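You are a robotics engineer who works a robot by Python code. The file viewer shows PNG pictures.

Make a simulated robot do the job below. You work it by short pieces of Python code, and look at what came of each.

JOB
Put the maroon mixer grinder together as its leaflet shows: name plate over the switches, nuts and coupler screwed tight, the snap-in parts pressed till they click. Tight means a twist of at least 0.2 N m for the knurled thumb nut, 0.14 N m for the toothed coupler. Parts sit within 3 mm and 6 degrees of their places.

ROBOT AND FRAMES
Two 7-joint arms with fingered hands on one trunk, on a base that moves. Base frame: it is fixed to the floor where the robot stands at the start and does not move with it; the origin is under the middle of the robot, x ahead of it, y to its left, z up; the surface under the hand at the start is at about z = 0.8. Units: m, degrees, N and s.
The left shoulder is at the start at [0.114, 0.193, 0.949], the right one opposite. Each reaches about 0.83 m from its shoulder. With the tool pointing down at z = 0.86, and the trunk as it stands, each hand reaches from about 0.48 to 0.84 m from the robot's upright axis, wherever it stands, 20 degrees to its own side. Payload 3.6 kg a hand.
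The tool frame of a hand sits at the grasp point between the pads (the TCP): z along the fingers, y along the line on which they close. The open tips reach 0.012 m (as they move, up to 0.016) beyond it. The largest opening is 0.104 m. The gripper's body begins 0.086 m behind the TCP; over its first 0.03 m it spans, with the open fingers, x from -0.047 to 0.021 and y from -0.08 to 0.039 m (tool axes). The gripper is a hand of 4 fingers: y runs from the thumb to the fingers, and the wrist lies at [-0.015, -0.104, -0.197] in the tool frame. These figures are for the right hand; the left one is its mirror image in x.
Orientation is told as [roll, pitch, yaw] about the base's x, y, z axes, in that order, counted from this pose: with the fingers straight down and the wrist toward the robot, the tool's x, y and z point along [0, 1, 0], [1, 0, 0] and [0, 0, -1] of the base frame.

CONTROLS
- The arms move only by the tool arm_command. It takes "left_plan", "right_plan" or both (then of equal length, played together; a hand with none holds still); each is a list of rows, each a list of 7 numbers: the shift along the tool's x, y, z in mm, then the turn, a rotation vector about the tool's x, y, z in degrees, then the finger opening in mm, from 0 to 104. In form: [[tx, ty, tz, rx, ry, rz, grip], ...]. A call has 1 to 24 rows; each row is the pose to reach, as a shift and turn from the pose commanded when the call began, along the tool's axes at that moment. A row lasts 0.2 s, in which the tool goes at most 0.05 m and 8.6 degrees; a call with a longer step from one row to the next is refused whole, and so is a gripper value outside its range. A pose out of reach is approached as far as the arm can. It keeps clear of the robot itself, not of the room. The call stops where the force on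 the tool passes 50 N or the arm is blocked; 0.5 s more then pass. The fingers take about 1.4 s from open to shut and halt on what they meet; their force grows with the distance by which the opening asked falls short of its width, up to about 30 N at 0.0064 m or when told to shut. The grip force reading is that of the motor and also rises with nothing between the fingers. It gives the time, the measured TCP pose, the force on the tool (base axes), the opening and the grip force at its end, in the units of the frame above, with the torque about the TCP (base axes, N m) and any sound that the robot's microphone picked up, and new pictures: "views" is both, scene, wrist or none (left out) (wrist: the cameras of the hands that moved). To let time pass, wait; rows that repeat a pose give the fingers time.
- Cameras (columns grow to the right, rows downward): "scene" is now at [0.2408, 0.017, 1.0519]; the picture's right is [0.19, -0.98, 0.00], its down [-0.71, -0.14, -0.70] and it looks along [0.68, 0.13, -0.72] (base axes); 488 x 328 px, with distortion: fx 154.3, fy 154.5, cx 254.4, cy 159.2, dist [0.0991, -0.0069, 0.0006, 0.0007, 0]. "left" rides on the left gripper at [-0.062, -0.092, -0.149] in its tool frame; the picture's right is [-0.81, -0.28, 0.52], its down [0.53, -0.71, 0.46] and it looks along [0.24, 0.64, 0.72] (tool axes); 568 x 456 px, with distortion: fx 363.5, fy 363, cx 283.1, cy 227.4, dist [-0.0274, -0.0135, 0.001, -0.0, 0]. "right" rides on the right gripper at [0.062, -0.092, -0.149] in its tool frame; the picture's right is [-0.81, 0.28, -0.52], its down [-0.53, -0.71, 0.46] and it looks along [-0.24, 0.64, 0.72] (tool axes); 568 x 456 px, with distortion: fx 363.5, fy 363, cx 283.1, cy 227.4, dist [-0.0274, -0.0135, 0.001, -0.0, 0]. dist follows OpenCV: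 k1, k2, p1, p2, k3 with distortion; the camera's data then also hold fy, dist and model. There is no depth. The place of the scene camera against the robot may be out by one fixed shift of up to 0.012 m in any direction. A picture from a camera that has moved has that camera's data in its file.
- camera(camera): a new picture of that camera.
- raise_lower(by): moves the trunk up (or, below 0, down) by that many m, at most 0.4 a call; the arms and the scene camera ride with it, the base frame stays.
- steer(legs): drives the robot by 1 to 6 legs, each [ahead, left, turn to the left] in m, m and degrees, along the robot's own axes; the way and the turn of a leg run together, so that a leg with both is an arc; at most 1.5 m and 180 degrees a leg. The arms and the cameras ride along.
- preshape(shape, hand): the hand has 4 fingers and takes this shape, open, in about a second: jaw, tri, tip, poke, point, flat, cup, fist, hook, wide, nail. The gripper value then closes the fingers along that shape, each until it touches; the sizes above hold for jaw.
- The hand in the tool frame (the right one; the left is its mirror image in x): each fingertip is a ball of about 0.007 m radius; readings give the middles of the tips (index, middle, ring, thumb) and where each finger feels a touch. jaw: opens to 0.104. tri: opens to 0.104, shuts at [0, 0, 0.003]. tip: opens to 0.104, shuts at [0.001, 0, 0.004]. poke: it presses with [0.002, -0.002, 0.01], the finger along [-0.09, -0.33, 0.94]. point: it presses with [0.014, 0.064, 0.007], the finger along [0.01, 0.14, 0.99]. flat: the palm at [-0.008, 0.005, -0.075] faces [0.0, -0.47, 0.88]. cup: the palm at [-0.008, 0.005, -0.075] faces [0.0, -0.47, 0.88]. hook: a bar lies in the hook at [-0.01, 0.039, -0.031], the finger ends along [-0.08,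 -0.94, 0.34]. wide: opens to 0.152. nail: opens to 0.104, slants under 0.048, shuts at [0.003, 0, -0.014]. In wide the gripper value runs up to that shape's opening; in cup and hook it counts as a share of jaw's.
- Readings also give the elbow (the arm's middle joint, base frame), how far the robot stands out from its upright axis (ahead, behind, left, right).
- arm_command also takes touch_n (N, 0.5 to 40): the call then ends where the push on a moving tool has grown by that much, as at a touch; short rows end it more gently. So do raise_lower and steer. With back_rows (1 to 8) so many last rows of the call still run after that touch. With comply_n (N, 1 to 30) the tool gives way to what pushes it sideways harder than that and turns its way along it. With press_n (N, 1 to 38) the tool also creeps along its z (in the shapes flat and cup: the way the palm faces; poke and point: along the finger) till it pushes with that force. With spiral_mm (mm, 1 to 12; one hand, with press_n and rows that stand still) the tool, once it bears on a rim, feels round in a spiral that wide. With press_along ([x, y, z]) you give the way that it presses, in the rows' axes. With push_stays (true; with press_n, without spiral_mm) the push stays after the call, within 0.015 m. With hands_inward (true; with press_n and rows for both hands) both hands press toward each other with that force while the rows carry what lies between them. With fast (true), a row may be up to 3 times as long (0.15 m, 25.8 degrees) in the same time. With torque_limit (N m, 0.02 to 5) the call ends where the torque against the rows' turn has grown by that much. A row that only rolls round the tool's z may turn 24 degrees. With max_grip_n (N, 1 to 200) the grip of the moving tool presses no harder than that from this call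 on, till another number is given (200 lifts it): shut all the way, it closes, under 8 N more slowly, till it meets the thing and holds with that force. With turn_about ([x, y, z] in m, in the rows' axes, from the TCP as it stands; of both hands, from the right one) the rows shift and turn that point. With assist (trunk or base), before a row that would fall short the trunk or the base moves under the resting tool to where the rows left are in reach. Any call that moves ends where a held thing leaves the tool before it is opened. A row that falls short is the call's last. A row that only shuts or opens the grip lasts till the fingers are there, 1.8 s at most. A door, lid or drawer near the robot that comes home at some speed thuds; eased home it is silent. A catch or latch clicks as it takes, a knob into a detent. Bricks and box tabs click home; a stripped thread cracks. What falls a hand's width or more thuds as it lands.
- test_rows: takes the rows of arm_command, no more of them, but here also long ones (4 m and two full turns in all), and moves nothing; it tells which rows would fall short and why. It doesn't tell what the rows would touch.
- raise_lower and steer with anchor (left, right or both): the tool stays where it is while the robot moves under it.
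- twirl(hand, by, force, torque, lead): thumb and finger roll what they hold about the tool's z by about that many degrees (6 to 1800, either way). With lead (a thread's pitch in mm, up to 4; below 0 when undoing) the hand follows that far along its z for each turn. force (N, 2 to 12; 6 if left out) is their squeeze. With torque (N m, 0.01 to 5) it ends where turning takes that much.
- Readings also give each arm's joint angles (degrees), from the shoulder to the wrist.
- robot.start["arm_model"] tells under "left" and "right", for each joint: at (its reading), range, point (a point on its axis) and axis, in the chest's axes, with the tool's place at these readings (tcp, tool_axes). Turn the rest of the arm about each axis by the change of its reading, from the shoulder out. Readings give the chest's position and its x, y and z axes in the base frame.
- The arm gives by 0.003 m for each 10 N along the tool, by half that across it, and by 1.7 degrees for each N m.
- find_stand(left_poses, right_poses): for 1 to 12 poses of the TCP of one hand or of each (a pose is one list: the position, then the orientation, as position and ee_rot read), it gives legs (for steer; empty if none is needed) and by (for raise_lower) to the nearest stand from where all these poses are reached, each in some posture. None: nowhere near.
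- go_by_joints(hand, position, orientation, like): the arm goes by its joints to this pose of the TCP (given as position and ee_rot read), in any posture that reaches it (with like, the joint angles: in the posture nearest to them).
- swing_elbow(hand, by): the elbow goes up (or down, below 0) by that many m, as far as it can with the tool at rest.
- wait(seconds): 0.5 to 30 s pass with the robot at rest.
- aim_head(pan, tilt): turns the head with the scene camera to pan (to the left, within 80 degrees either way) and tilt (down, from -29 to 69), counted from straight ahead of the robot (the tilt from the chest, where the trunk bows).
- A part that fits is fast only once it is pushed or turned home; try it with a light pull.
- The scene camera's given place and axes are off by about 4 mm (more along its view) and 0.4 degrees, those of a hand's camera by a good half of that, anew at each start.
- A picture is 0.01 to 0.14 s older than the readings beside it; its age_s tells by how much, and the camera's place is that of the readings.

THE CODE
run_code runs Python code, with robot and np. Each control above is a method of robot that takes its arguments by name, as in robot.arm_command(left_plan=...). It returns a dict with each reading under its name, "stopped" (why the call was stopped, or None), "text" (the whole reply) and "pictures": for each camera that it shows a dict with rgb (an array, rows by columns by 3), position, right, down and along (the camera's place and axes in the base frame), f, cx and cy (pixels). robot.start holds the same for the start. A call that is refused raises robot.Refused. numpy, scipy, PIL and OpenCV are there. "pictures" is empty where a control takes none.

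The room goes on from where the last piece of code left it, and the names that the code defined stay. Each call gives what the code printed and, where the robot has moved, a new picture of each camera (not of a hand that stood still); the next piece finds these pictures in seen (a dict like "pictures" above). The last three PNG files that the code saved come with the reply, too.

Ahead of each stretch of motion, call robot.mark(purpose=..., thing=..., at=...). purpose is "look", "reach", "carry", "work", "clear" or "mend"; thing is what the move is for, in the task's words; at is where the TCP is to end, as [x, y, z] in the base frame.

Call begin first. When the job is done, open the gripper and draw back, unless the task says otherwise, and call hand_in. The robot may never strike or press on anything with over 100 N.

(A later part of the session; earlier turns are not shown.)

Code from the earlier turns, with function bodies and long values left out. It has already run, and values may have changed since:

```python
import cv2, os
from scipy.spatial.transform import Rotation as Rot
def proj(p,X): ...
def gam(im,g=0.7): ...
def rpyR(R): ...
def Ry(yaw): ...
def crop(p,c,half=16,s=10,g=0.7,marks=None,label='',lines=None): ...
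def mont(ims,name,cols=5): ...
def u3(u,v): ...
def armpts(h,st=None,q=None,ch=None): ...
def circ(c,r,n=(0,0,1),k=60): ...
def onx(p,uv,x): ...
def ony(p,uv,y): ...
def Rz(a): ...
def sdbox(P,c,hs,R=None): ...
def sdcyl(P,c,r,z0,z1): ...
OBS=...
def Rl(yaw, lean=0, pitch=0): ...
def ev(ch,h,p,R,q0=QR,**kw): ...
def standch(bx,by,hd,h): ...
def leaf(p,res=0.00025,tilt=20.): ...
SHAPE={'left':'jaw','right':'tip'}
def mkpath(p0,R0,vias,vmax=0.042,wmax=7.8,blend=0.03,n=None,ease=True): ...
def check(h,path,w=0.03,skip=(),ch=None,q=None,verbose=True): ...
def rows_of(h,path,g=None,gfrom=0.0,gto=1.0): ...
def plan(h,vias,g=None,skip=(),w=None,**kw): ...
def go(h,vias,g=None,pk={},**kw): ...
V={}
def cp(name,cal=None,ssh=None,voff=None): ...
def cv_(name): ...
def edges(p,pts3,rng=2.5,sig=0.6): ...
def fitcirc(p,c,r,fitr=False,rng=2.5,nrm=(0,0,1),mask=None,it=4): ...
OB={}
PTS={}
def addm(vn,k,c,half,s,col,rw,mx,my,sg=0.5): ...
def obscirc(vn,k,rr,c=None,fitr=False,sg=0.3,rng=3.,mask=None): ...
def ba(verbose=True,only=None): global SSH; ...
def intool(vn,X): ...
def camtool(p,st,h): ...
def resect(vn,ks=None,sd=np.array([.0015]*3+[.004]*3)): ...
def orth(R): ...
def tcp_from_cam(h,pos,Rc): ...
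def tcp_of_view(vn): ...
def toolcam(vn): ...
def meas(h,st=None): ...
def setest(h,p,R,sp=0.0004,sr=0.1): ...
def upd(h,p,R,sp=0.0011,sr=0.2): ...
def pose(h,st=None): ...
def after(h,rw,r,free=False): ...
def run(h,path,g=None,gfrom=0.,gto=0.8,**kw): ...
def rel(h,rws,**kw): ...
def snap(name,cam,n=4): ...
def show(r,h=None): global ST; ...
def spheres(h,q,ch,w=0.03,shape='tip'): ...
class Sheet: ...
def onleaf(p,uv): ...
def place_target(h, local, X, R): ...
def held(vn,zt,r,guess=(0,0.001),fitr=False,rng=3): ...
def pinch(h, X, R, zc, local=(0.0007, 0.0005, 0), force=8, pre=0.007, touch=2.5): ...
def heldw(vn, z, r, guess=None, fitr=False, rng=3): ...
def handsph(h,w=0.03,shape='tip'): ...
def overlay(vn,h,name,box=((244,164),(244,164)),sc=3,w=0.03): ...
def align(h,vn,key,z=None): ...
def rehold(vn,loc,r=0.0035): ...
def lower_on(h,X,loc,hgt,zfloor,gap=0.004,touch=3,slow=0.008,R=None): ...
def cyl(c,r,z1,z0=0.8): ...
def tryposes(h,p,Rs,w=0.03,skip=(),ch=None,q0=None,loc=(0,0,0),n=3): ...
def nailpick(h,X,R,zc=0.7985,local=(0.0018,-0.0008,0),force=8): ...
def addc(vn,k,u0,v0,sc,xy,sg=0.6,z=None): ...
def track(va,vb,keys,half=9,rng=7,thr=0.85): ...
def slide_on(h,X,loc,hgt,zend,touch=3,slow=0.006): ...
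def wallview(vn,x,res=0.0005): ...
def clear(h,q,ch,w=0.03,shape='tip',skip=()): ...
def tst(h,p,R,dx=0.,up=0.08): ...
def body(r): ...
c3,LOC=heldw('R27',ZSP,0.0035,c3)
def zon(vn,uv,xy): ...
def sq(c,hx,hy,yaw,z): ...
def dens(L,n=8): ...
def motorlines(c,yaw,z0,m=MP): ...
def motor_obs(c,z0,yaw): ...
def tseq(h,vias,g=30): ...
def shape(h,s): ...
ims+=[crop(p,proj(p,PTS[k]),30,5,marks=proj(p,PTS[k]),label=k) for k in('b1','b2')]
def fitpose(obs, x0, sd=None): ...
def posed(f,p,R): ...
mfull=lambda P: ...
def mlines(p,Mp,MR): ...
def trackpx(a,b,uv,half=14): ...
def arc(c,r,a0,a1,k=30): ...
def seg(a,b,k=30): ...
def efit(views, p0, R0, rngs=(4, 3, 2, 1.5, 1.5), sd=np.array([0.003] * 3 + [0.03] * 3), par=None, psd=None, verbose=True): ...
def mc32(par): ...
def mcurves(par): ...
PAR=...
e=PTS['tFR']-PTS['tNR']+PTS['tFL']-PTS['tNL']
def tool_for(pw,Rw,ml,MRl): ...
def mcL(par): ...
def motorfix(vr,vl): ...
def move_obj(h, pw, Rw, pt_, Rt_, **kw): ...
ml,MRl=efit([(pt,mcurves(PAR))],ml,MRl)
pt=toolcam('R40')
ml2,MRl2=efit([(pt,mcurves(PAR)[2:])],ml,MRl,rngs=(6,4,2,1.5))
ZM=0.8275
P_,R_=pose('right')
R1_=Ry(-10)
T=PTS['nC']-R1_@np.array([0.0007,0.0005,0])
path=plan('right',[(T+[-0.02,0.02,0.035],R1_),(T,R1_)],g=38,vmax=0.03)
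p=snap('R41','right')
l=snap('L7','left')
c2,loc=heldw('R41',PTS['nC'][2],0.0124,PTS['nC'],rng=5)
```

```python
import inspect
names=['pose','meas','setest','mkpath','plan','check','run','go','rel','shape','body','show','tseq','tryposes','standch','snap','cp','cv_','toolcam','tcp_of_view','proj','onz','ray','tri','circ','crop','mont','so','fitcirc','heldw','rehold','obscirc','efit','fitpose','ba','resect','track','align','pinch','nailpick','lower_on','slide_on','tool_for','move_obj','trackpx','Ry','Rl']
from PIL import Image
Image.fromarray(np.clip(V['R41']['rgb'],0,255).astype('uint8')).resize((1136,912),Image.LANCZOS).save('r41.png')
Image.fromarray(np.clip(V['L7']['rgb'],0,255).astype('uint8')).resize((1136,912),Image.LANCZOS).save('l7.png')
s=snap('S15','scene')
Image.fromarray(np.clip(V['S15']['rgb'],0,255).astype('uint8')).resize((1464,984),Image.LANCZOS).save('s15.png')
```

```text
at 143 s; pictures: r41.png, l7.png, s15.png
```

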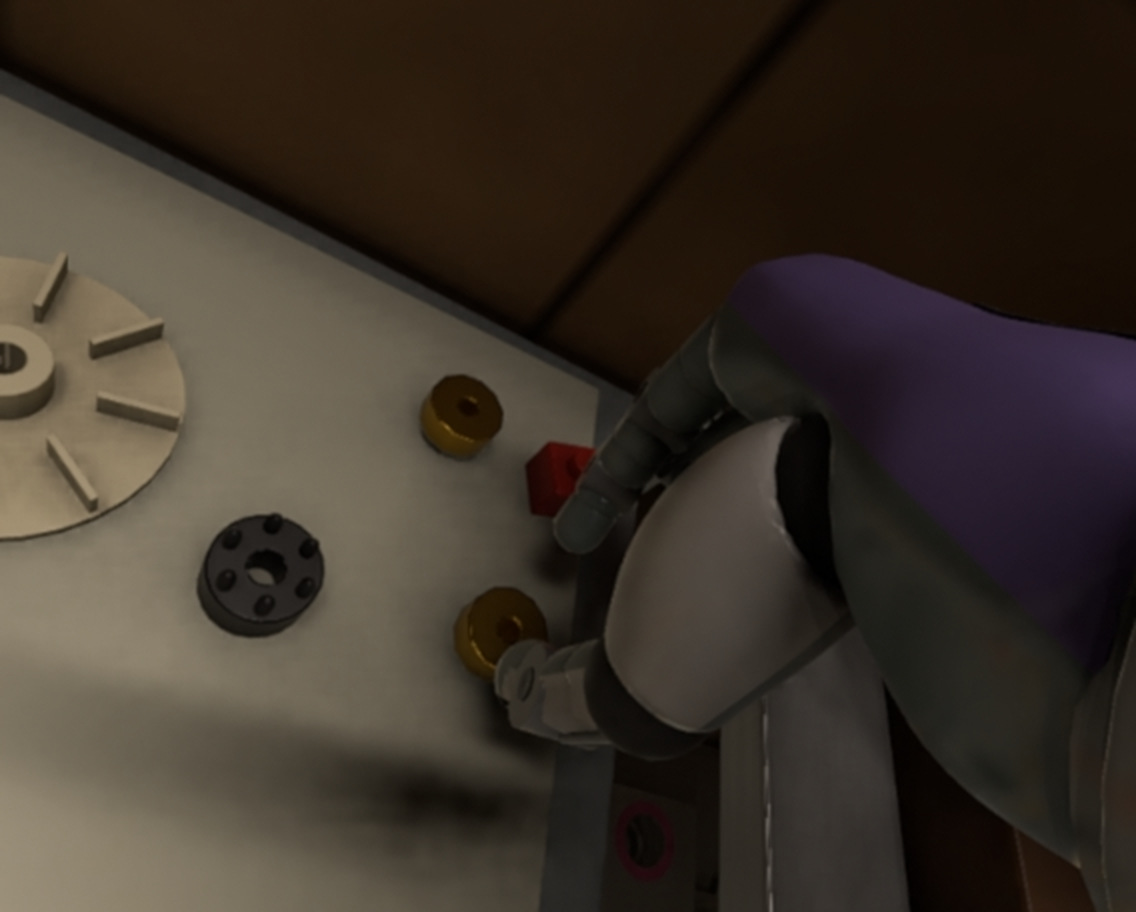

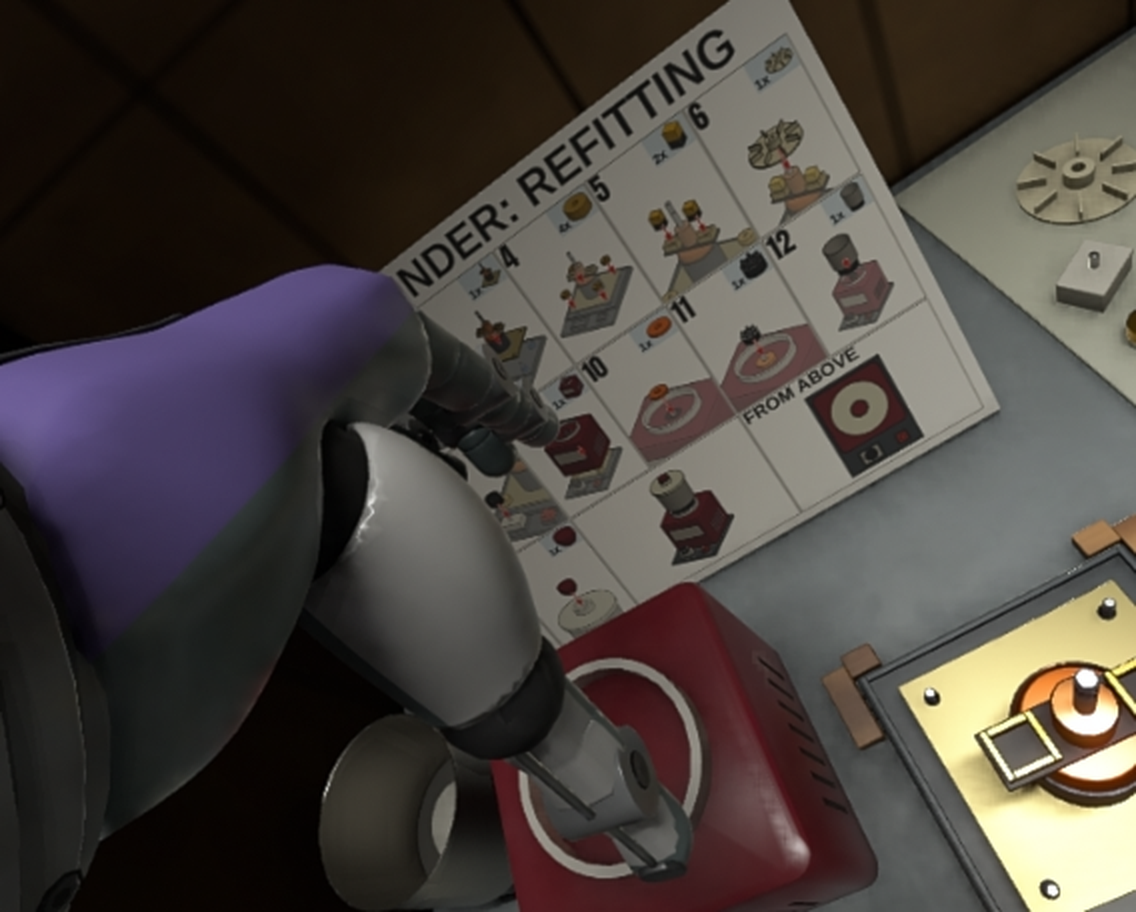

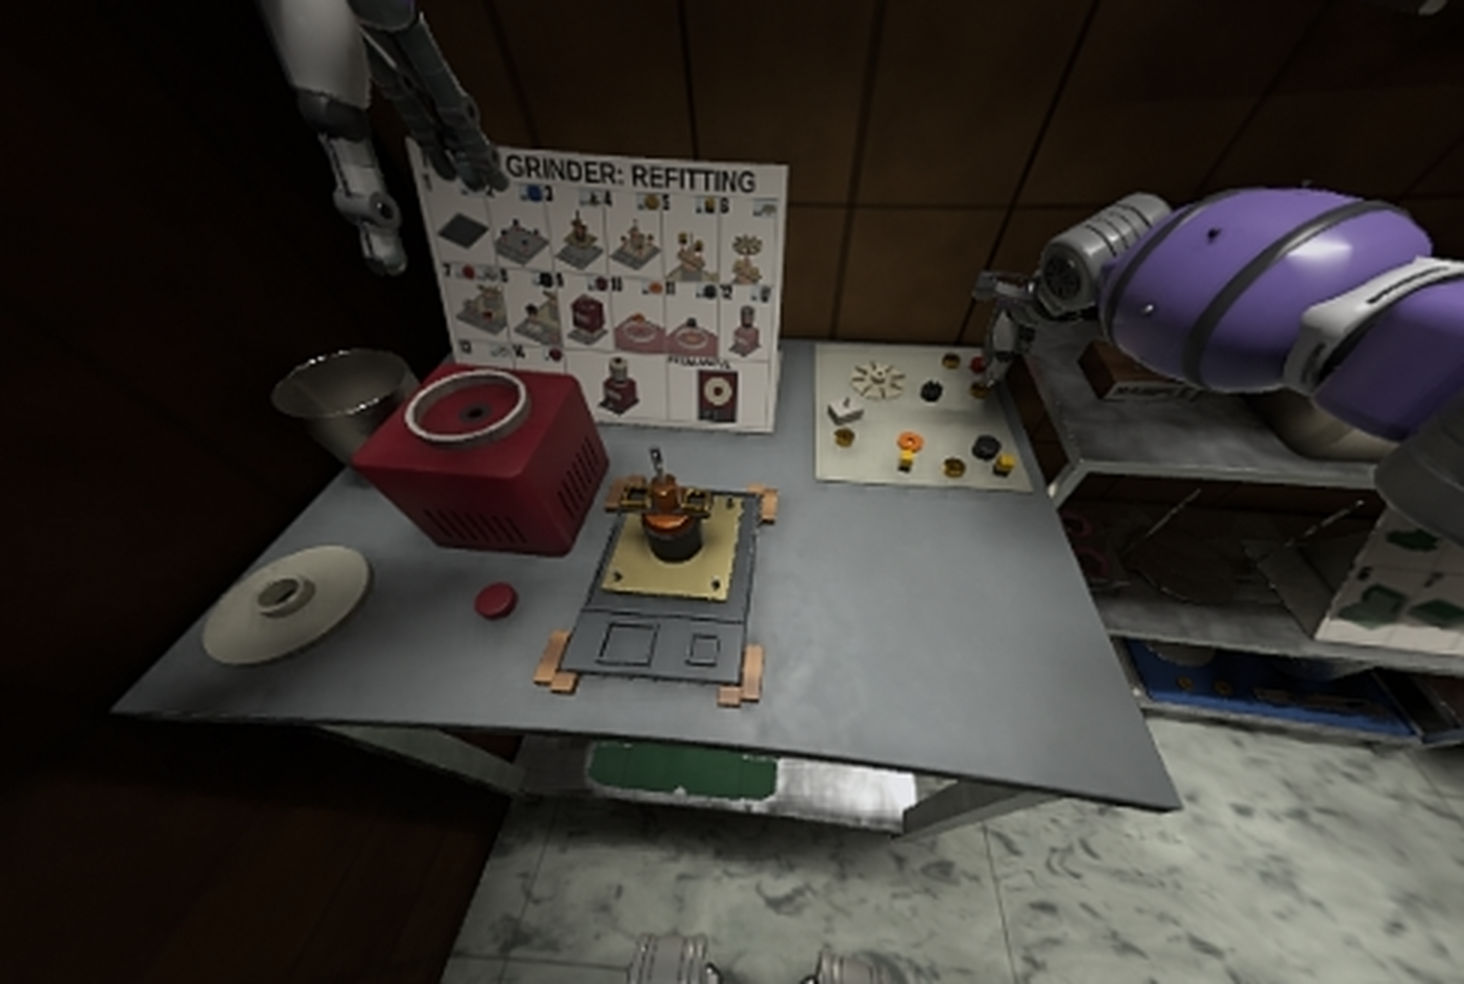

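```python
h='right'
print(c2,pose(h)[0],rpyR(pose(h)[1]))
R=Ry(-10)
T=np.array(c2,float)-R@np.array([0.0007,0.0005,0]);T[2]=0.8188
go(h,[(T+[0,0,0.006],R)],pk=dict(vmax=0.015))
go(h,[(T,R)],pk=dict(vmax=0.003,ease=False),touch_n=2.5)
r=rel(h,[[0,0,0,0,0,0,0]],max_grip_n=8);print(r['right_fingertips'])
p=snap('R42','right')
cw,loc=heldw('R42',0.819,0.0125,guess=c2)
mont([crop(p,proj(p,cw),50,8,lines=[proj(p,circ(cw,0.0125)),proj(p,circ(cw,0.003))])],'a.png')
```

```text
[ 0.7431 -0.284   0.819 ] [ 0.7437 -0.2835  0.8493] [  0.042   -0.0512 -10.0395]
t 144.9 right [0.7428, -0.2846, 0.8234] [-0.1, -0.1, -10.1] F [0.1, 0.2, -1.3] T [-0.02, 0.01, 0.02] w 0.0399 gf 0.0 q [108, 28, -92, 45, -115, 46, -141] el [ 0.36 -0.34  1.09]
   est [ 0.7426 -0.2846  0.8244] [ -0.03  -0.03 -10.03]
t 145.7 right [0.7428, -0.2865, 0.8175] [0.0, -0.1, -10.1] F [0.6, -0.2, 0.7] T [-0.01, 0.0, 0.01] w 0.0399 gf 0.2 q [107, 27, -92, 44, -115, 45, -141] el [ 0.36 -0.34  1.08]
   est [ 0.7425 -0.285   0.8185] [ -0.    -0.02 -10.02]
t 147.2 right [0.7428, -0.2864, 0.8175] [-0.1, -0.1, -10.1] F [0.1, -0.2, -0.1] T [-0.03, -0.01, -0.02] w 0.0224 gf 8.5 q [107, 27, -92, 44, -115, 45, -141] el [ 0.36 -0.34  1.08]
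  >> right_touch: [[-0.0004, 0.0134, 0.0041], -, -, [0.0001, -0.0113, 0.0035]]
   est [ 0.7426 -0.2853  0.8183] [ -0.02  -0.04 -10.04]
[[-0.0003, 0.0169, 0.0046], [-0.0083, -0.0043, -0.05], [-0.0255, -0.0069, -0.0579], [0.0005, -0.0177, 0.0031]]
world [ 0.7434 -0.2844  0.819 ] in tool [ 1.14  0.65 -0.73] r 12.50 e 0.40
at 147 s; pictures: scene, right, a.png
```

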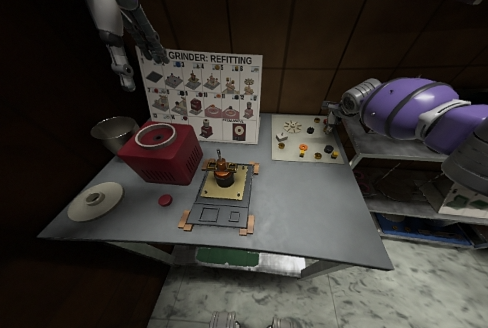

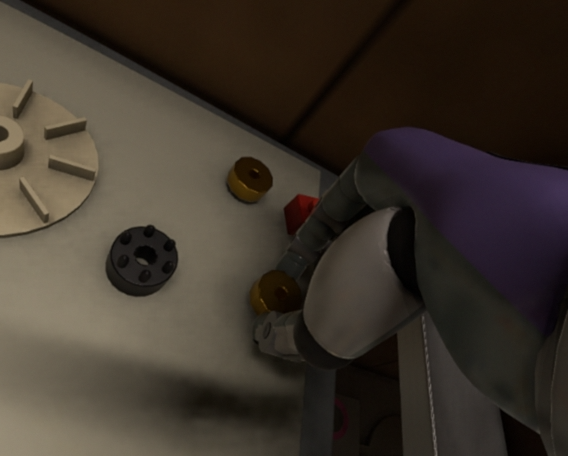

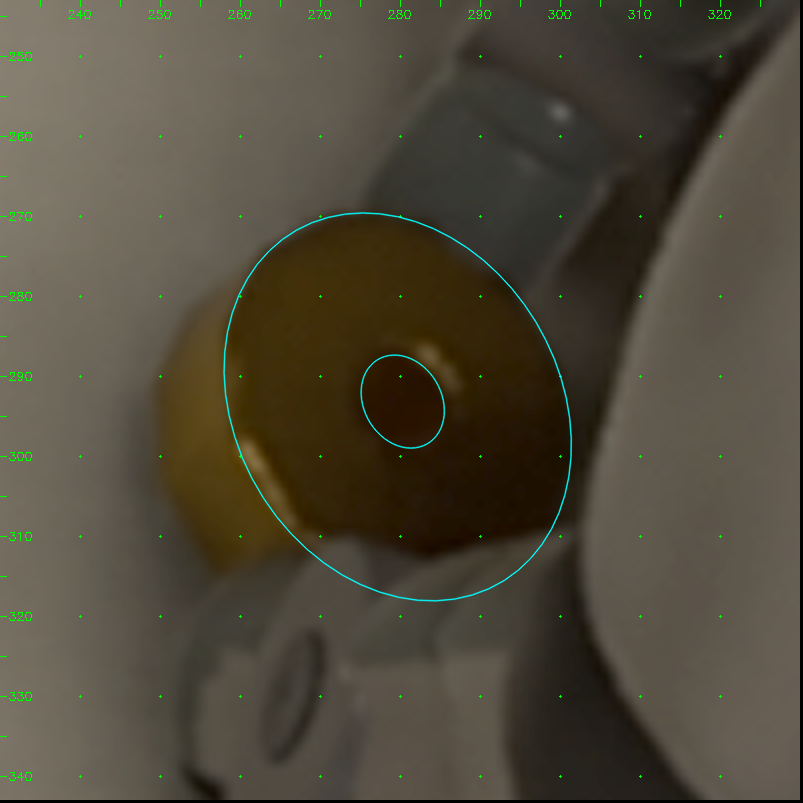

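```python
OBS.pop('nC',None)
print({k:PTS[k] for k in('tFL','tFR','tNL','tNR')})
tc=toolcam('R42')
for z in(0.013,0.02,0.03,0.04,0.05): print(z,proj(tc,np.array([0.001,0.0005,z])))
S=PTS['tFR']
tryposes(h,[S[0],S[1],0.8405],[30,40,50,60,70],w=0.03)
tryposes(h,[S[0],S[1],0.8405],[30,40,50,60,70],w=0.104)
R=Ry(50);Tn=np.r_[S[:2],S[2]+0.0131+0.022]-R@np.array([0.001,0.0006,0])
path=plan(h,[(pose(h)[0]+[0,0,0.05],Ry(-10)),([0.60,-0.08,0.91],Ry(30)),(Tn+[0.005,-0.015,0.02],R),(Tn,R)])
```

```text
{'tFL': array([0.4953, 0.1379, 0.8443]), 'tFR': array([0.4954, 0.0398, 0.8443]), 'tNL': array([0.397 , 0.1378, 0.8443]), 'tNR': array([0.3972, 0.0396, 0.8444])}
0.013 [267.0847 301.9029]
0.02 [260.7983 305.8568]
0.03 [252.3701 311.1556]
0.04 [244.5315 316.0816]
0.05 [237.2237 320.672 ]
30 err 0 0 [(0.002, 'motor', 4), (0.057, 'table', 1), (0.12, 'leaflet', 13)] [ 109.   21.  -99.  107. -138.   64. -112.]
40 err 0 0 [(0.002, 'motor', 4), (0.057, 'table', 1), (0.118, 'leaflet', 13)] [ 109.   23.  -99.  106. -133.   56. -124.]
50 err 0 0 [(0.002, 'motor', 0), (0.057, 'table', 1), (0.118, 'leaflet', 13)] [ 110.   24.  -99.  104. -126.   50. -138.]
60 err 0 0 [(0.002, 'motor', 0), (0.057, 'table', 1), (0.118, 'leaflet', 13)] [ 111.   25.  -99.  101. -116.   44. -155.]
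70 err 0 0 [(0.002, 'motor', 0), (0.057, 'table', 1), (0.12, 'leaflet', 13)] [ 118.   23. -108.   97.  -99.   35. -172.]
30 err 0 0 [(0.009, 'motor', 6), (0.057, 'table', 1), (0.092, 'leaflet', 0)] [ 109.   21.  -99.  107. -138.   64. -112.]
40 err 0 0 [(0.016, 'motor', 6), (0.057, 'table', 1), (0.098, 'leaflet', 0)] [ 109.   23.  -99.  106. -133.   56. -124.]
50 err 0 0 [(0.02, 'motor', 0), (0.057, 'table', 1), (0.105, 'leaflet', 0)] [ 110.   24.  -99.  104. -126.   50. -138.]
60 err 0 0 [(0.012, 'motor', 0), (0.057, 'table', 1), (0.106, 'housing', 1)] [ 111.   25.  -99.  101. -116.   44. -155.]
70 err 0 0 [(0.005, 'motor', 0), (0.057, 'table', 1), (0.102, 'housing', 1)] [ 118.   23. -108.   97.  -99.   35. -172.]
check right 13 rows; unreach [] clear [(0.022, 'red', 'row0', 's0'), (0.025, 'motor', 'row12', 's5'), (0.032, 'side', 'row0', 's13')] q [ 113.   25.  -95.  106. -121.   53. -140.]
every row is in reach
at 147 s; pictures: scene
```

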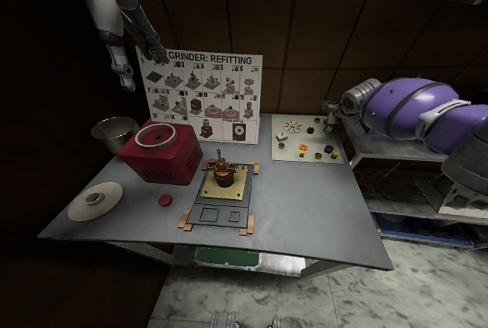

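```python
R=Ry(45);Tn=np.r_[S[:2],S[2]+0.0131+0.020]-R@np.array([0.001,0.0006,0])
robot.mark(purpose='carry',thing='knurled thumb nut',at=[0.4954,0.0398,0.857])
path=plan(h,[(pose(h)[0]+[0,0,0.05],Ry(-10)),([0.60,-0.08,0.91],Ry(28)),(Tn+[0.004,-0.012,0.02],R),(Tn,R)])
r=run(h,path)
p=snap('R43','right');pl=snap('L8','left')
ks=[k for k in PTS if k in('tFL','tFR','tNL','tNR','kA','kB','kC','kD','kE','kF','kG','kH','kI','kJ','lfC','lfR','lfBL','lfTL','rNL','p1FL','p1NL','mNL')]
o=gam(cv2.resize(p['rgb'],None,fx=2,fy=2,interpolation=cv2.INTER_CUBIC),0.7).copy()
for k in ks:
    u=proj(p,PTS[k])*2+0.5
    if 0<u[0]<1136 and 0<u[1]<912: cv2.drawMarker(o,tuple(np.round(u).astype(int).tolist()),(255,0,255),cv2.MARKER_CROSS,7,1);cv2.putText(o,k,(int(u[0])+4,int(u[1])-4),0,0.4,(0,255,0),1)
Image.fromarray(o).save('a.png')
```

```text
check right 13 rows; unreach [] clear [(0.022, 'red', 'row0', 's0'), (0.023, 'motor', 'row12', 's5'), (0.032, 'side', 'row0', 's13')] q [ 113.   25.  -96.  107. -125.   56. -132.]
every row is in reach
t 150.3 right [0.4942, 0.0393, 0.8768] [0.2, -0.1, 44.9] F [0.2, 0.8, -0.5] T [0.0, -0.02, 0.01] w 0.0228 gf 7.6 q [114, 25, -97, 108, -125, 56, -131] el [ 0.37 -0.33  1.11]
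  >> right_touch: [[0.0008, 0.0126, 0.0028], -, -, [0.0008, -0.0111, 0.003]]
   est [0.4946 0.0391 0.877 ] [ 0.16 -0.08 44.92]
at 150 s; pictures: scene, right, a.png
```

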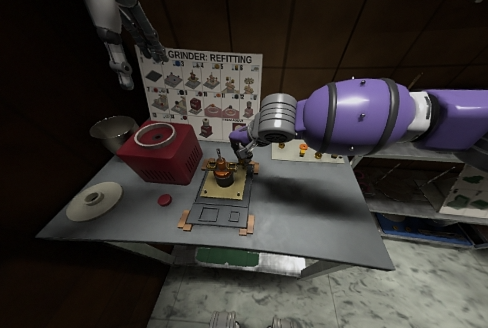

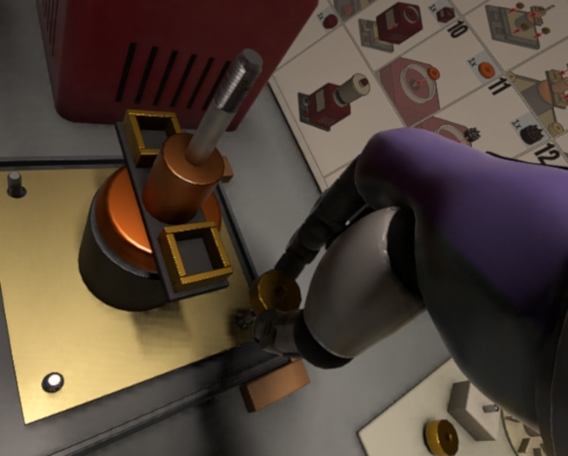

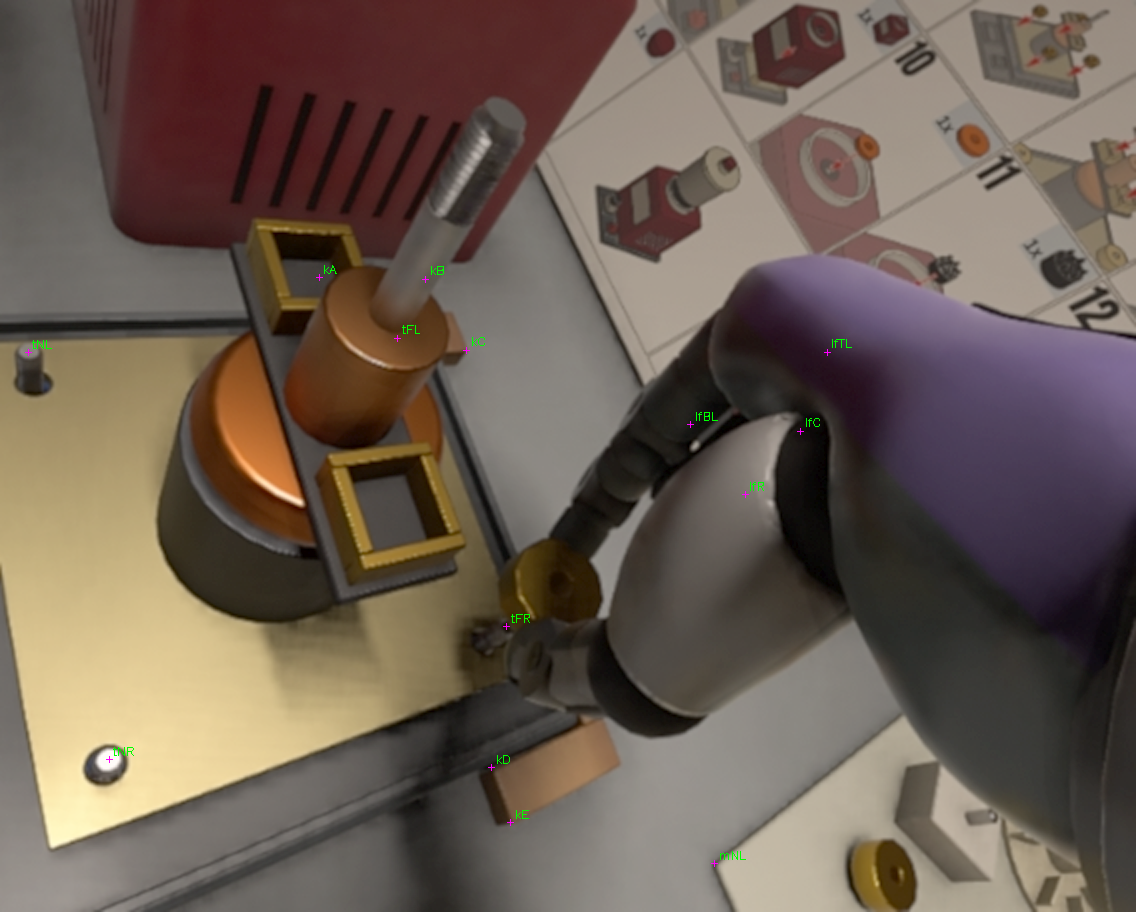

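```python
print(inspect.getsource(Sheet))
ims=[]
for k in('tNL','tNR','tFR'):
    X=PTS[k];ims.append(crop(p,proj(p,X),18,12,g=0.6,lines=[proj(p,circ(X,0.0024)),proj(p,circ(np.r_[X[:2],0.8275],0.004))],label=k))
for k in('kC','kE','mNL'):
    ims.append(crop(p,proj(p,PTS[k]),18,12,marks=[proj(p,PTS[k])],label=k))
mont(ims,'a.png',3)
tc=toolcam('R43');c3,r3,e=fitcirc(tc,loc,0.0125,False);print(c3*1000,e)
mont([crop(tc,proj(tc,c3),40,10,g=0.5,lines=[proj(tc,circ(c3,0.0125)),proj(tc,circ(c3+[0,0,0.0138],0.0125)),proj(tc,circ(c3,0.0032))]),crop(tc,proj(tc,c3),40,10,g=0.5)],'b.png')
Image.fromarray(gam(cv2.resize(pl['rgb'],None,fx=2,fy=2,interpolation=cv2.INTER_CUBIC),0.7)).save('c.png')
```

```text
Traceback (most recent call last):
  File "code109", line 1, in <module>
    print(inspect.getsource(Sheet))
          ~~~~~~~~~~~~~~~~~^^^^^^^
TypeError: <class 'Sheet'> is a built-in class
at 150 s; pictures: none, as the robot has not moved
```

```python
ims=[]
for k in('tNL','tNR','tFR'):
    X=PTS[k];ims.append(crop(p,proj(p,X),18,12,g=0.6,lines=[proj(p,circ(X,0.0024)),proj(p,circ(np.r_[X[:2],0.8275],0.004))],label=k))
for k in('kC','kE','mNL'):
    ims.append(crop(p,proj(p,PTS[k]),18,12,marks=[proj(p,PTS[k])],label=k))
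mont(ims,'a.png',3)
tc=toolcam('R43');c3,r3,e=fitcirc(tc,loc,0.0125,False);print(c3*1000,e)
mont([crop(tc,proj(tc,c3),40,10,g=0.5,lines=[proj(tc,circ(c3,0.0125)),proj(tc,circ(c3+[0,0,0.0138],0.0125)),proj(tc,circ(c3,0.0032))]),crop(tc,proj(tc,c3),40,10,g=0.5)],'b.png')
Image.fromarray(gam(cv2.resize(pl['rgb'],None,fx=2,fy=2,interpolation=cv2.INTER_CUBIC),0.7)).save('c.png')
```

```text
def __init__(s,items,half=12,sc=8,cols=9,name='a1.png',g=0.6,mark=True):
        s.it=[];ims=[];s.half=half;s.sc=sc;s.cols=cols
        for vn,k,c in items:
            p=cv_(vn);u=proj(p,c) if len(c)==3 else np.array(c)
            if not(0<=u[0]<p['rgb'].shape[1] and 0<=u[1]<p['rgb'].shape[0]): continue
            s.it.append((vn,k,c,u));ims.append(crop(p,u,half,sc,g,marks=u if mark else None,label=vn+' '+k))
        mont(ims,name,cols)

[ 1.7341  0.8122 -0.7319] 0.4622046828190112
at 150 s; pictures: a.png, b.png, c.png
```

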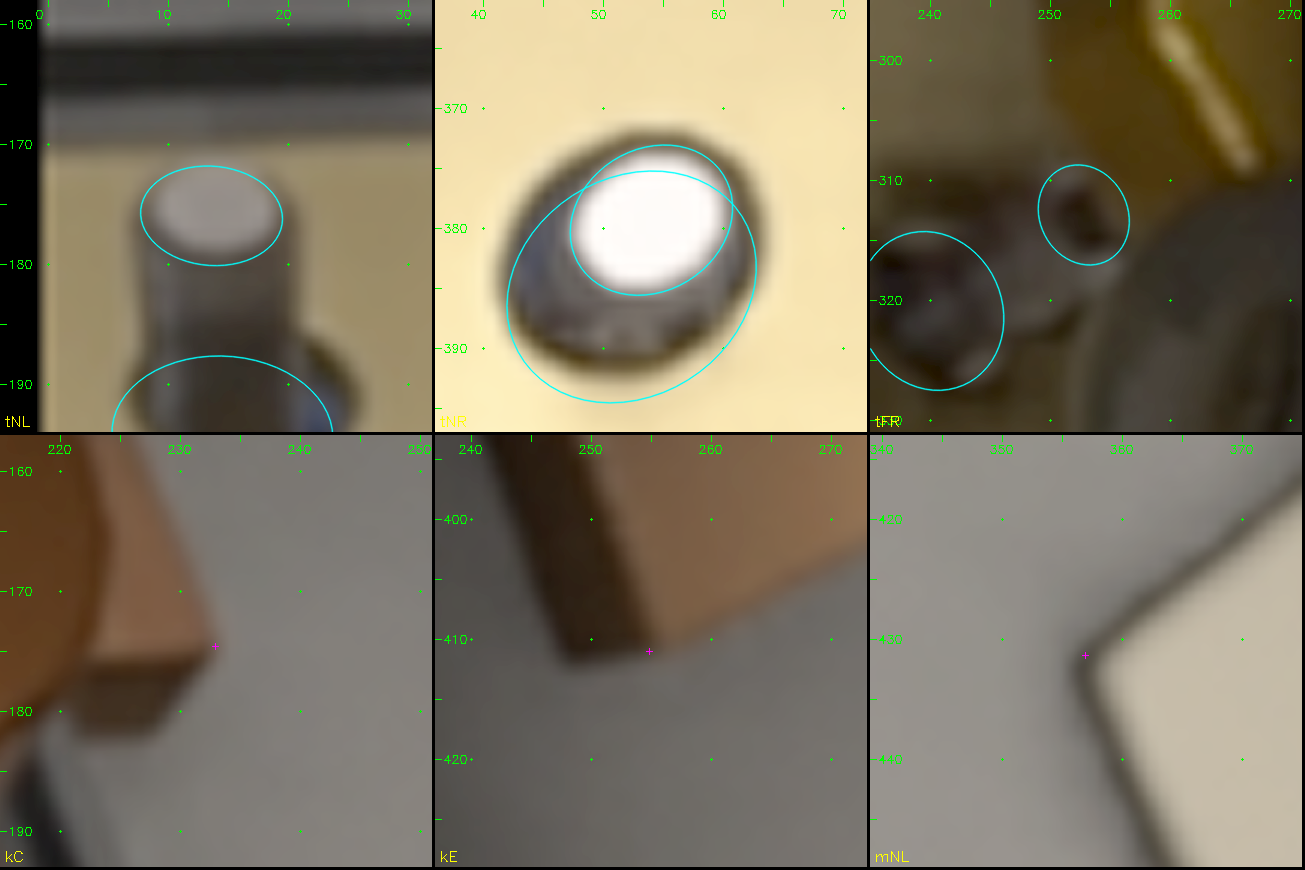

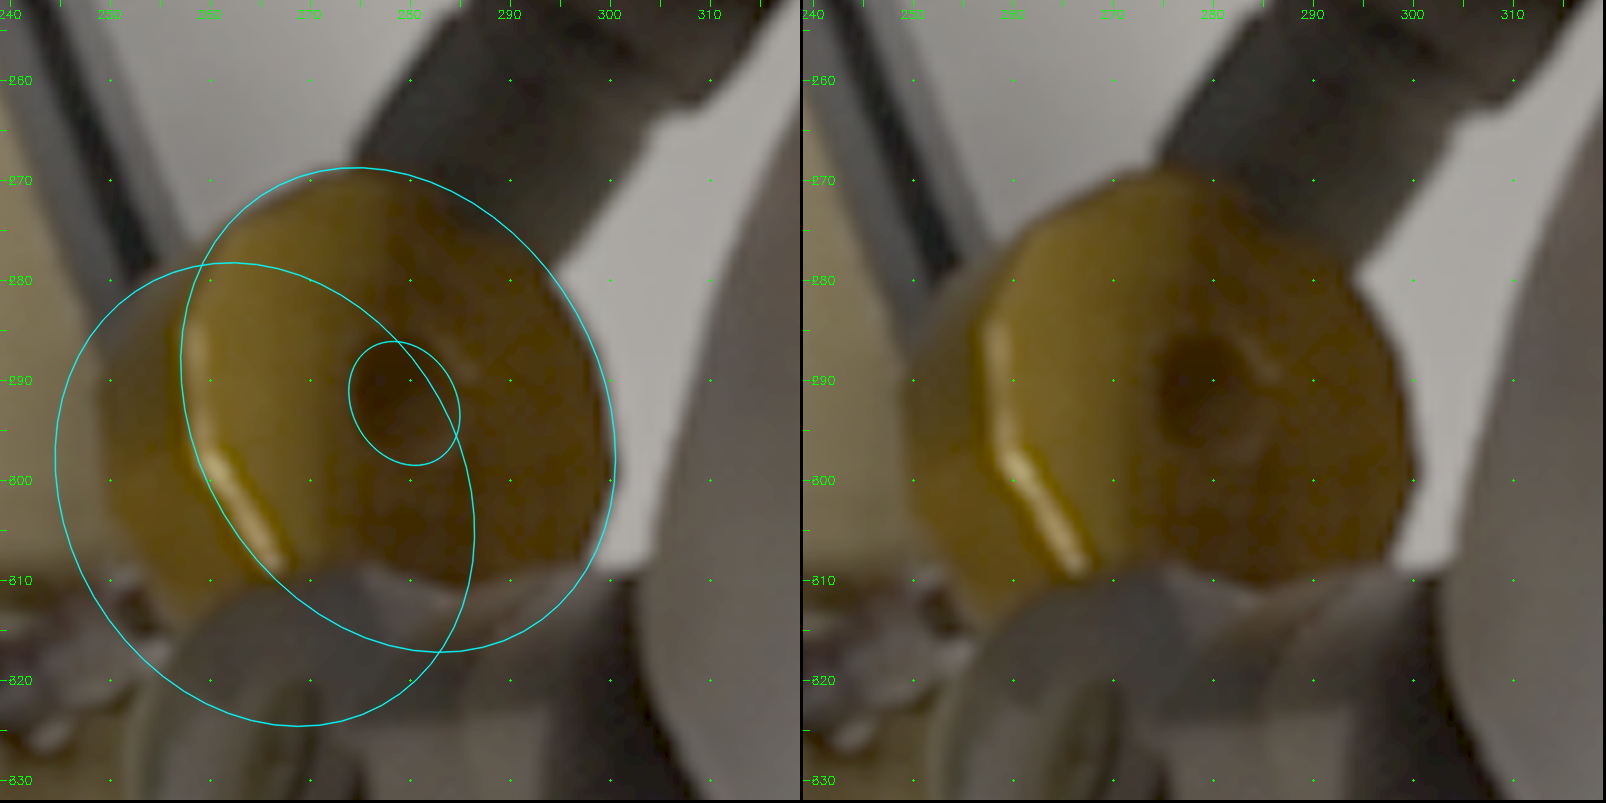

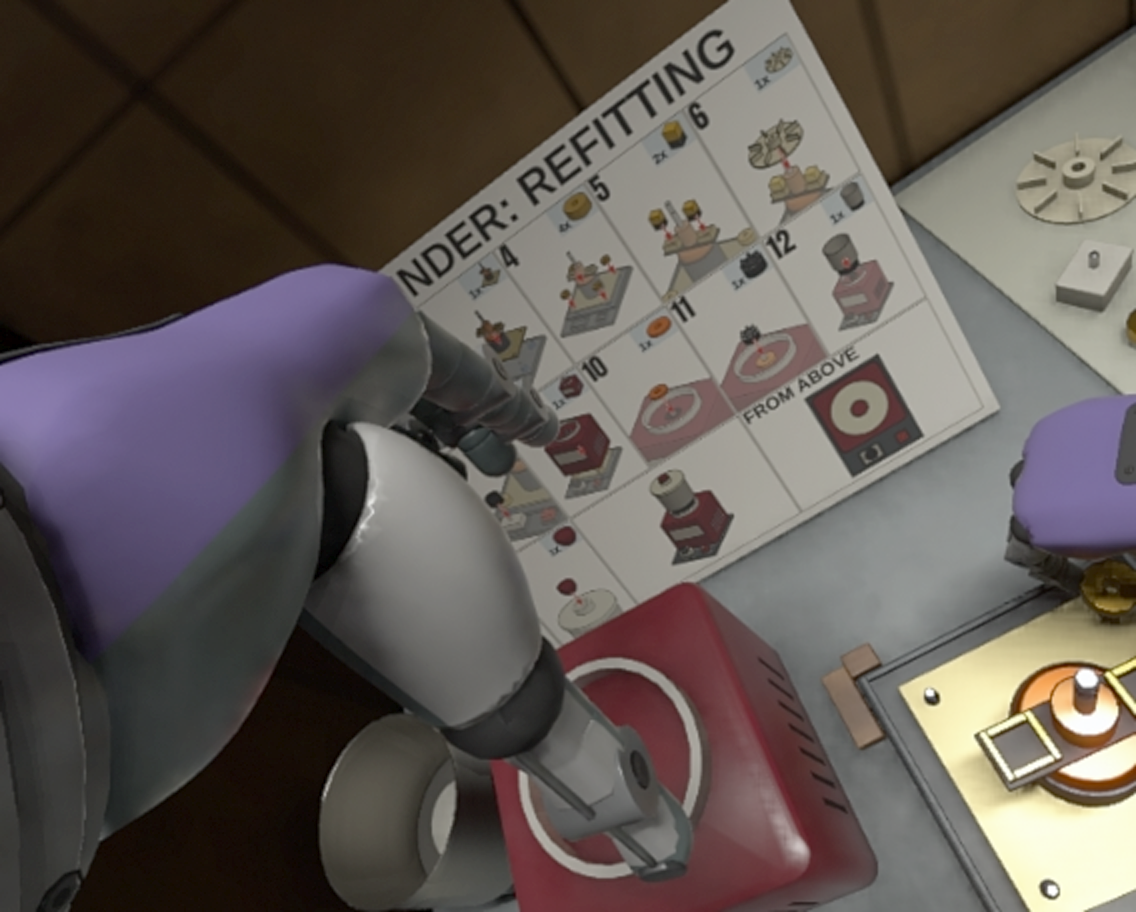

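```python
items=[]
XA=np.array([0.631,-0.093,0.819]);XD=np.array([0.8086,-0.2555,0.819]);XB=np.array([0.590,-0.225,0.819])
ims=[]
for X,nm in((XA,'A'),(XD,'D'),(XB,'B')):
    L=[]
    for vn in V:
        if V[vn]['cam']=='scene': continue
        q=cv_(vn);u=proj(q,X);d=np.linalg.norm(q['position']-X)
        if 15<u[0]<553 and 15<u[1]<441 and (X-q['position'])@q['along']>0.05:
            el=np.degrees(np.arcsin((q['position'][2]-X[2])/d));L.append((vn,round(d,2),round(el),u.round(0).tolist()))
    print(nm,L)
for vn,X in(('R43',XA),('R42',XD),('R41',XD),('R41',c2)):
    q=cv_(vn);ims.append(crop(q,proj(q,X-[0,0,0.005]),30,10,g=0.55,lines=[proj(q,circ(X,0.0123)),proj(q,circ(X-[0,0,0.014],0.0123))],label=vn))
mont(ims,'a.png',2)
```

```text
A [('R0', np.float64(0.5), 56, [177.0, 221.0]), ('R1', np.float64(0.5), 56, [177.0, 220.0]), ('R2', np.float64(0.59), 62, [156.0, 252.0]), ('R3', np.float64(0.21), 63, [183.0, 276.0]), ('R4', np.float64(0.18), 55, [211.0, 239.0]), ('R5', np.float64(0.18), 55, [215.0, 240.0]), ('R6', np.float64(0.37), 36, [420.0, 322.0]), ('R7', np.float64(0.35), 32, [446.0, 307.0]), ('R8', np.float64(0.34), 30, [461.0, 302.0]), ('R9', np.float64(0.24), 48, [323.0, 302.0]), ('R10', np.float64(0.22), 43, [353.0, 289.0]), ('R11', np.float64(0.22), 45, [342.0, 294.0]), ('R12', np.float64(0.22), 44, [350.0, 290.0]), ('R13', np.float64(0.23), 46, [336.0, 304.0]), ('R14', np.float64(0.22), 46, [355.0, 283.0]), ('R15', np.float64(0.24), 47, [330.0, 293.0]), ('R16', np.float64(0.2), 39, [378.0, 276.0]), ('R17', np.float64(0.2), 38, [379.0, 276.0]), ('R22', np.float64(0.47), 25, [521.0, 331.0]), ('R23', np.float64(0.46), 22, [546.0, 324.0]), ('R28', np.float64(0.42), 30, [399.0, 136.0]), ('R29', np.float64(0.4), 27, [409.0, 119.0]), ('R32', np.float64(0.45),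 40, [336.0, 233.0]), ('R33', np.float64(0.35), 39, [375.0, 180.0]), ('R34', np.float64(0.33), 33, [416.0, 146.0]), ('R35', np.float64(0.34), 36, [410.0, 160.0]), ('R36', np.float64(0.34), 34, [412.0, 153.0]), ('R37', np.float64(0.34), 36, [410.0, 161.0]), ('R38', np.float64(0.4), 36, [521.0, 224.0]), ('R39', np.float64(0.4), 35, [522.0, 217.0]), ('R40', np.float64(0.38), 32, [535.0, 200.0]), ('R43', np.float64(0.34), 37, [447.0, 437.0])]
D [('R0', np.float64(0.64), 41, [306.0, 199.0]), ('R1', np.float64(0.64), 41, [305.0, 199.0]), ('R2', np.float64(0.71), 47, [276.0, 226.0]), ('R3', np.float64(0.37), 31, [437.0, 271.0]), ('R4', np.float64(0.35), 25, [479.0, 253.0]), ('R5', np.float64(0.35), 25, [479.0, 253.0]), ('R6', np.float64(0.58), 22, [533.0, 306.0]), ('R9', np.float64(0.42), 25, [536.0, 368.0]), ('R13', np.float64(0.42), 23, [549.0, 370.0]), ('R15', np.float64(0.42), 24, [540.0, 361.0]), ('R20', np.float64(0.23), 41, [138.0, 81.0]), ('R21', np.float64(0.22), 36, [146.0, 46.0]), ('R24', np.float64(0.35), 45, [319.0, 216.0]), ('R25', np.float64(0.27), 37, [443.0, 234.0]), ('R26', np.float64(0.26), 33, [470.0, 215.0]), ('R27', np.float64(0.26), 33, [469.0, 214.0]), ('R28', np.float64(0.63), 19, [478.0, 86.0]), ('R29', np.float64(0.62), 17, [487.0, 72.0]), ('R32', np.float64(0.65), 26, [413.0, 181.0]), ('R33', np.float64(0.52), 25, [539.0, 94.0]), ('R41', np.float64(0.23), 49, [233.0, 204.0]), ('R42', np.float64(0.21), 44, [253.0, 174.0])]
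B [('R0', np.float64(0.5), 57, [249.0, 294.0]), ('R1', np.float64(0.5), 57, [249.0, 294.0]), ('R2', np.float64(0.59), 63, [219.0, 316.0]), ('R28', np.float64(0.46), 27, [517.0, 189.0]), ('R29', np.float64(0.45), 24, [532.0, 175.0]), ('R30', np.float64(0.31), 55, [98.0, 178.0]), ('R31', np.float64(0.28), 51, [106.0, 149.0]), ('R32', np.float64(0.51), 35, [417.0, 295.0]), ('R33', np.float64(0.34), 41, [542.0, 226.0])]
at 150 s; pictures: a.png
```

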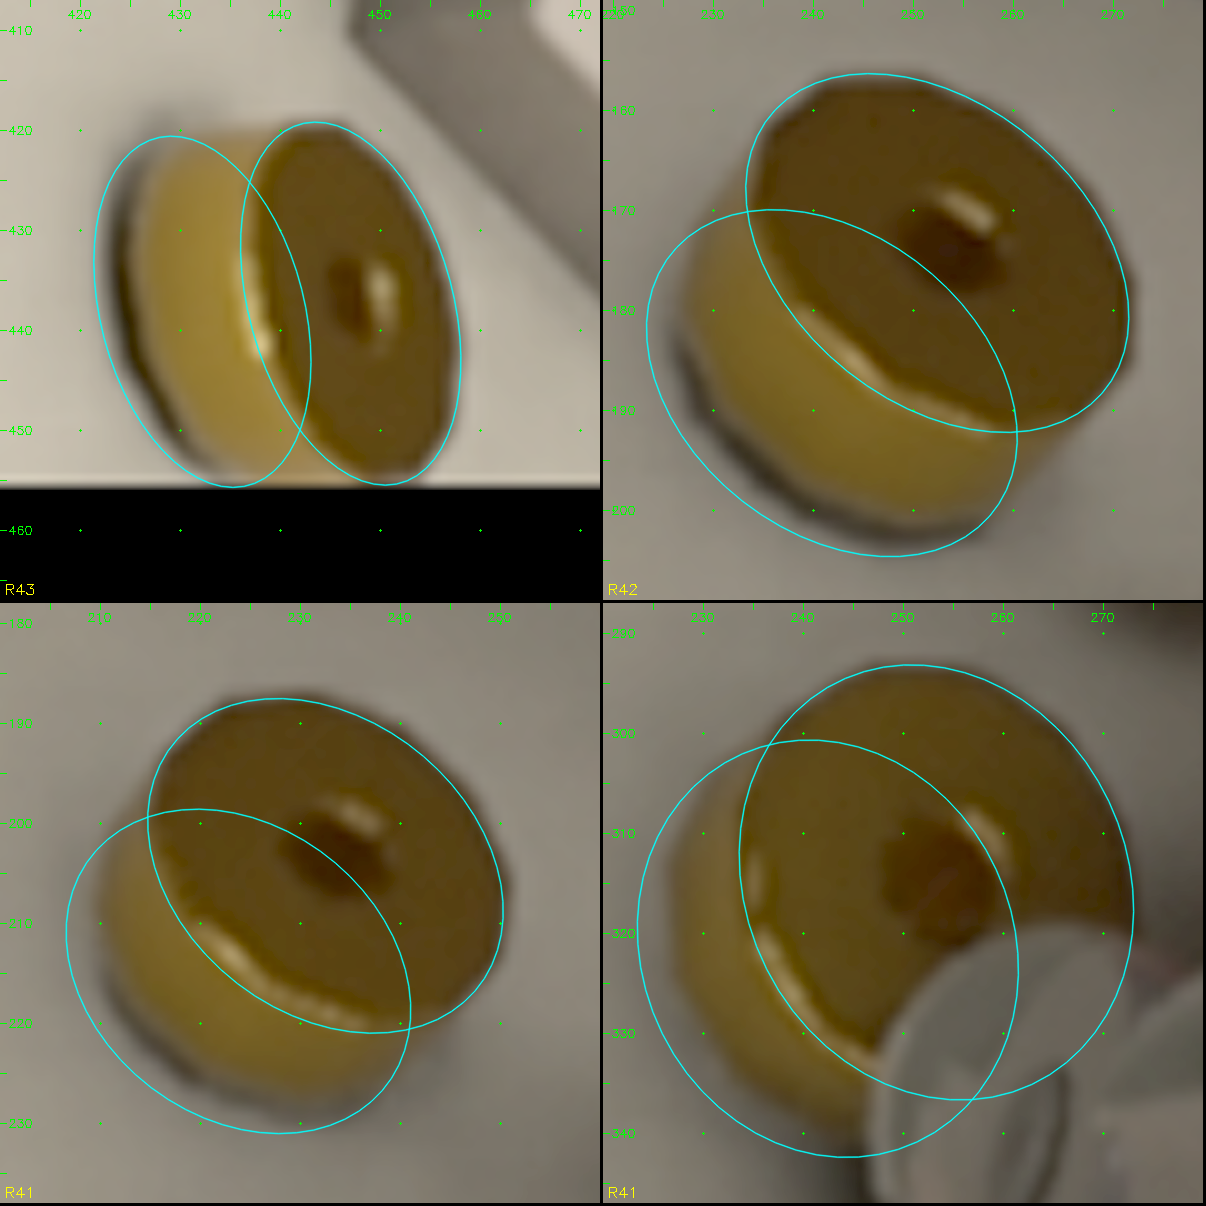

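```python
for k,uv in(('tNL',(13.7,175.4)),('tNR',(54.0,379.4)),('kC',(233.2,174.6)),('kE',(255.0,411.2)),('mNL',(357.0,431.8))): OB[('R43',k)]=(np.array(uv),0.4)
resect('R43');setest(h,*tcp_of_view('R43'),0.0002,0.05)
loc=np.array([0.0015,0.0009,-0.0007])
P_,R_=pose(h);print(P_,P_+R_@loc,S)
def down(h,X,loc,z1,z2,touch=2,step=1.5,fast=8):
    # bring the held point loc over X, then down: TCP to z1 briskly, to z2 slowly
    P_,R_=pose(h);T=np.array(X,float)-R_@np.array(loc);rows=[]
    n=max(1,int(np.ceil((P_[2]-z1)*1000/fast)))
    path=[(np.r_[T[:2],P_[2]+(z1-P_[2])*(i+1)/n],R_) for i in range(n)]
    m=int(np.ceil((z1-z2)*1000/step));path+=[(np.r_[T[:2],z1+(z2-z1)*(i+1)/m],R_) for i in range(m)]
    return run(h,path,touch_n=touch)
r=down(h,S,loc,0.8605,0.848,touch=2,step=1.5,fast=5)
p=snap('R44','right')
```

```text
R43 off [-0.12  0.16 -0.43] [-0.03 -0.06  0.05] res 0.23
[0.4942 0.0395 0.877 ] [0.4937 0.0411 0.8777] [0.4954 0.0398 0.8443]
STOP: stopped in row 9 (right hand): the force on the tool changed by as much as was asked; the commanded pose now lies on the row's line, as far along as the tool got
t 152.7 right [0.4963, 0.0376, 0.8586] [0.0, -0.1, 44.9] F [-0.5, 0.5, 1.4] T [0.01, 0.01, 0.0] w 0.0222 gf 8.2 q [112, 24, -98, 106, -127, 54, -131] el [ 0.37 -0.32  1.1 ]
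  >> right_touch: [[-0.0003, 0.0128, 0.0023], -, -, [0.0008, -0.011, 0.0022]]
   est [0.4953 0.0385 0.8586] [ 0.07 -0.12 44.99]
at 153 s; pictures: scene, right
```

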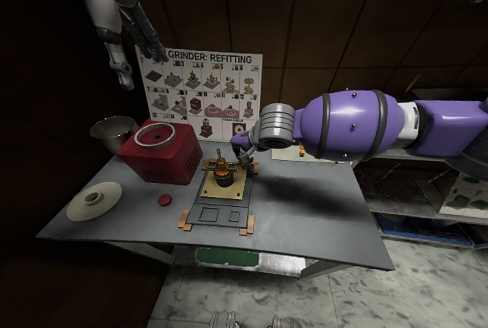

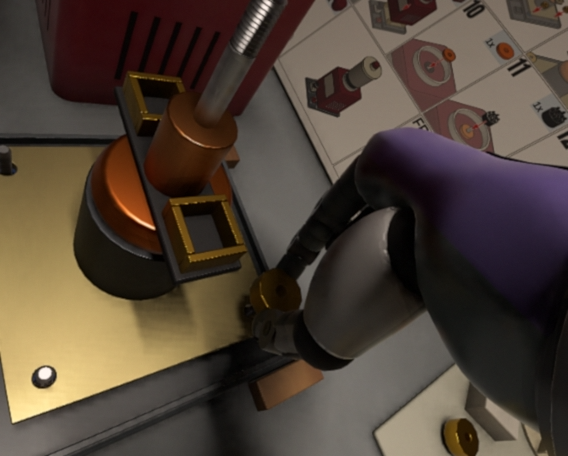

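```python
track('R43','R44',['tNR','kC','kE','mNL','tNL'],half=8,rng=5)
q=cv_('R44');tc=toolcam('R44');c3,r3,e=fitcirc(tc,loc,0.0123,False);print(c3*1000,e)
P_,R_=pose(h);print(P_,'stud in tool',(R_.T@(S-P_)*1000).round(2))
pl=snap('L9','left')
mont([crop(tc,proj(tc,c3),40,8,g=0.5,lines=[proj(tc,circ(c3,0.0123)),proj(tc,circ(c3,0.0032)),proj(q,circ(S,0.003)),proj(q,circ(np.r_[S[:2],0.8275],0.003))]),crop(tc,proj(tc,c3),40,8,g=0.5),
 crop(V['L7'],(550,303),20,16,g=0.6),crop(pl,(550,303),20,16,g=0.6)],'a.png',2)
```

```text
tracked [('kC', [-2.0, -0.5], 0.99), ('kE', [-2.0, 1.5], 0.99), ('mNL', [-1.0, 1.5], 0.99)]
off [ 1.78  0.05 -0.9 ] [ 0.03 -0.06 -0.04] res px 0.11
[ 1.3966  1.9867 -0.7   ] 0.5221124106564321
[0.4975 0.0387 0.8575] stud in tool [ 2.28 -0.69 13.16]
at 153 s; pictures: a.png
```

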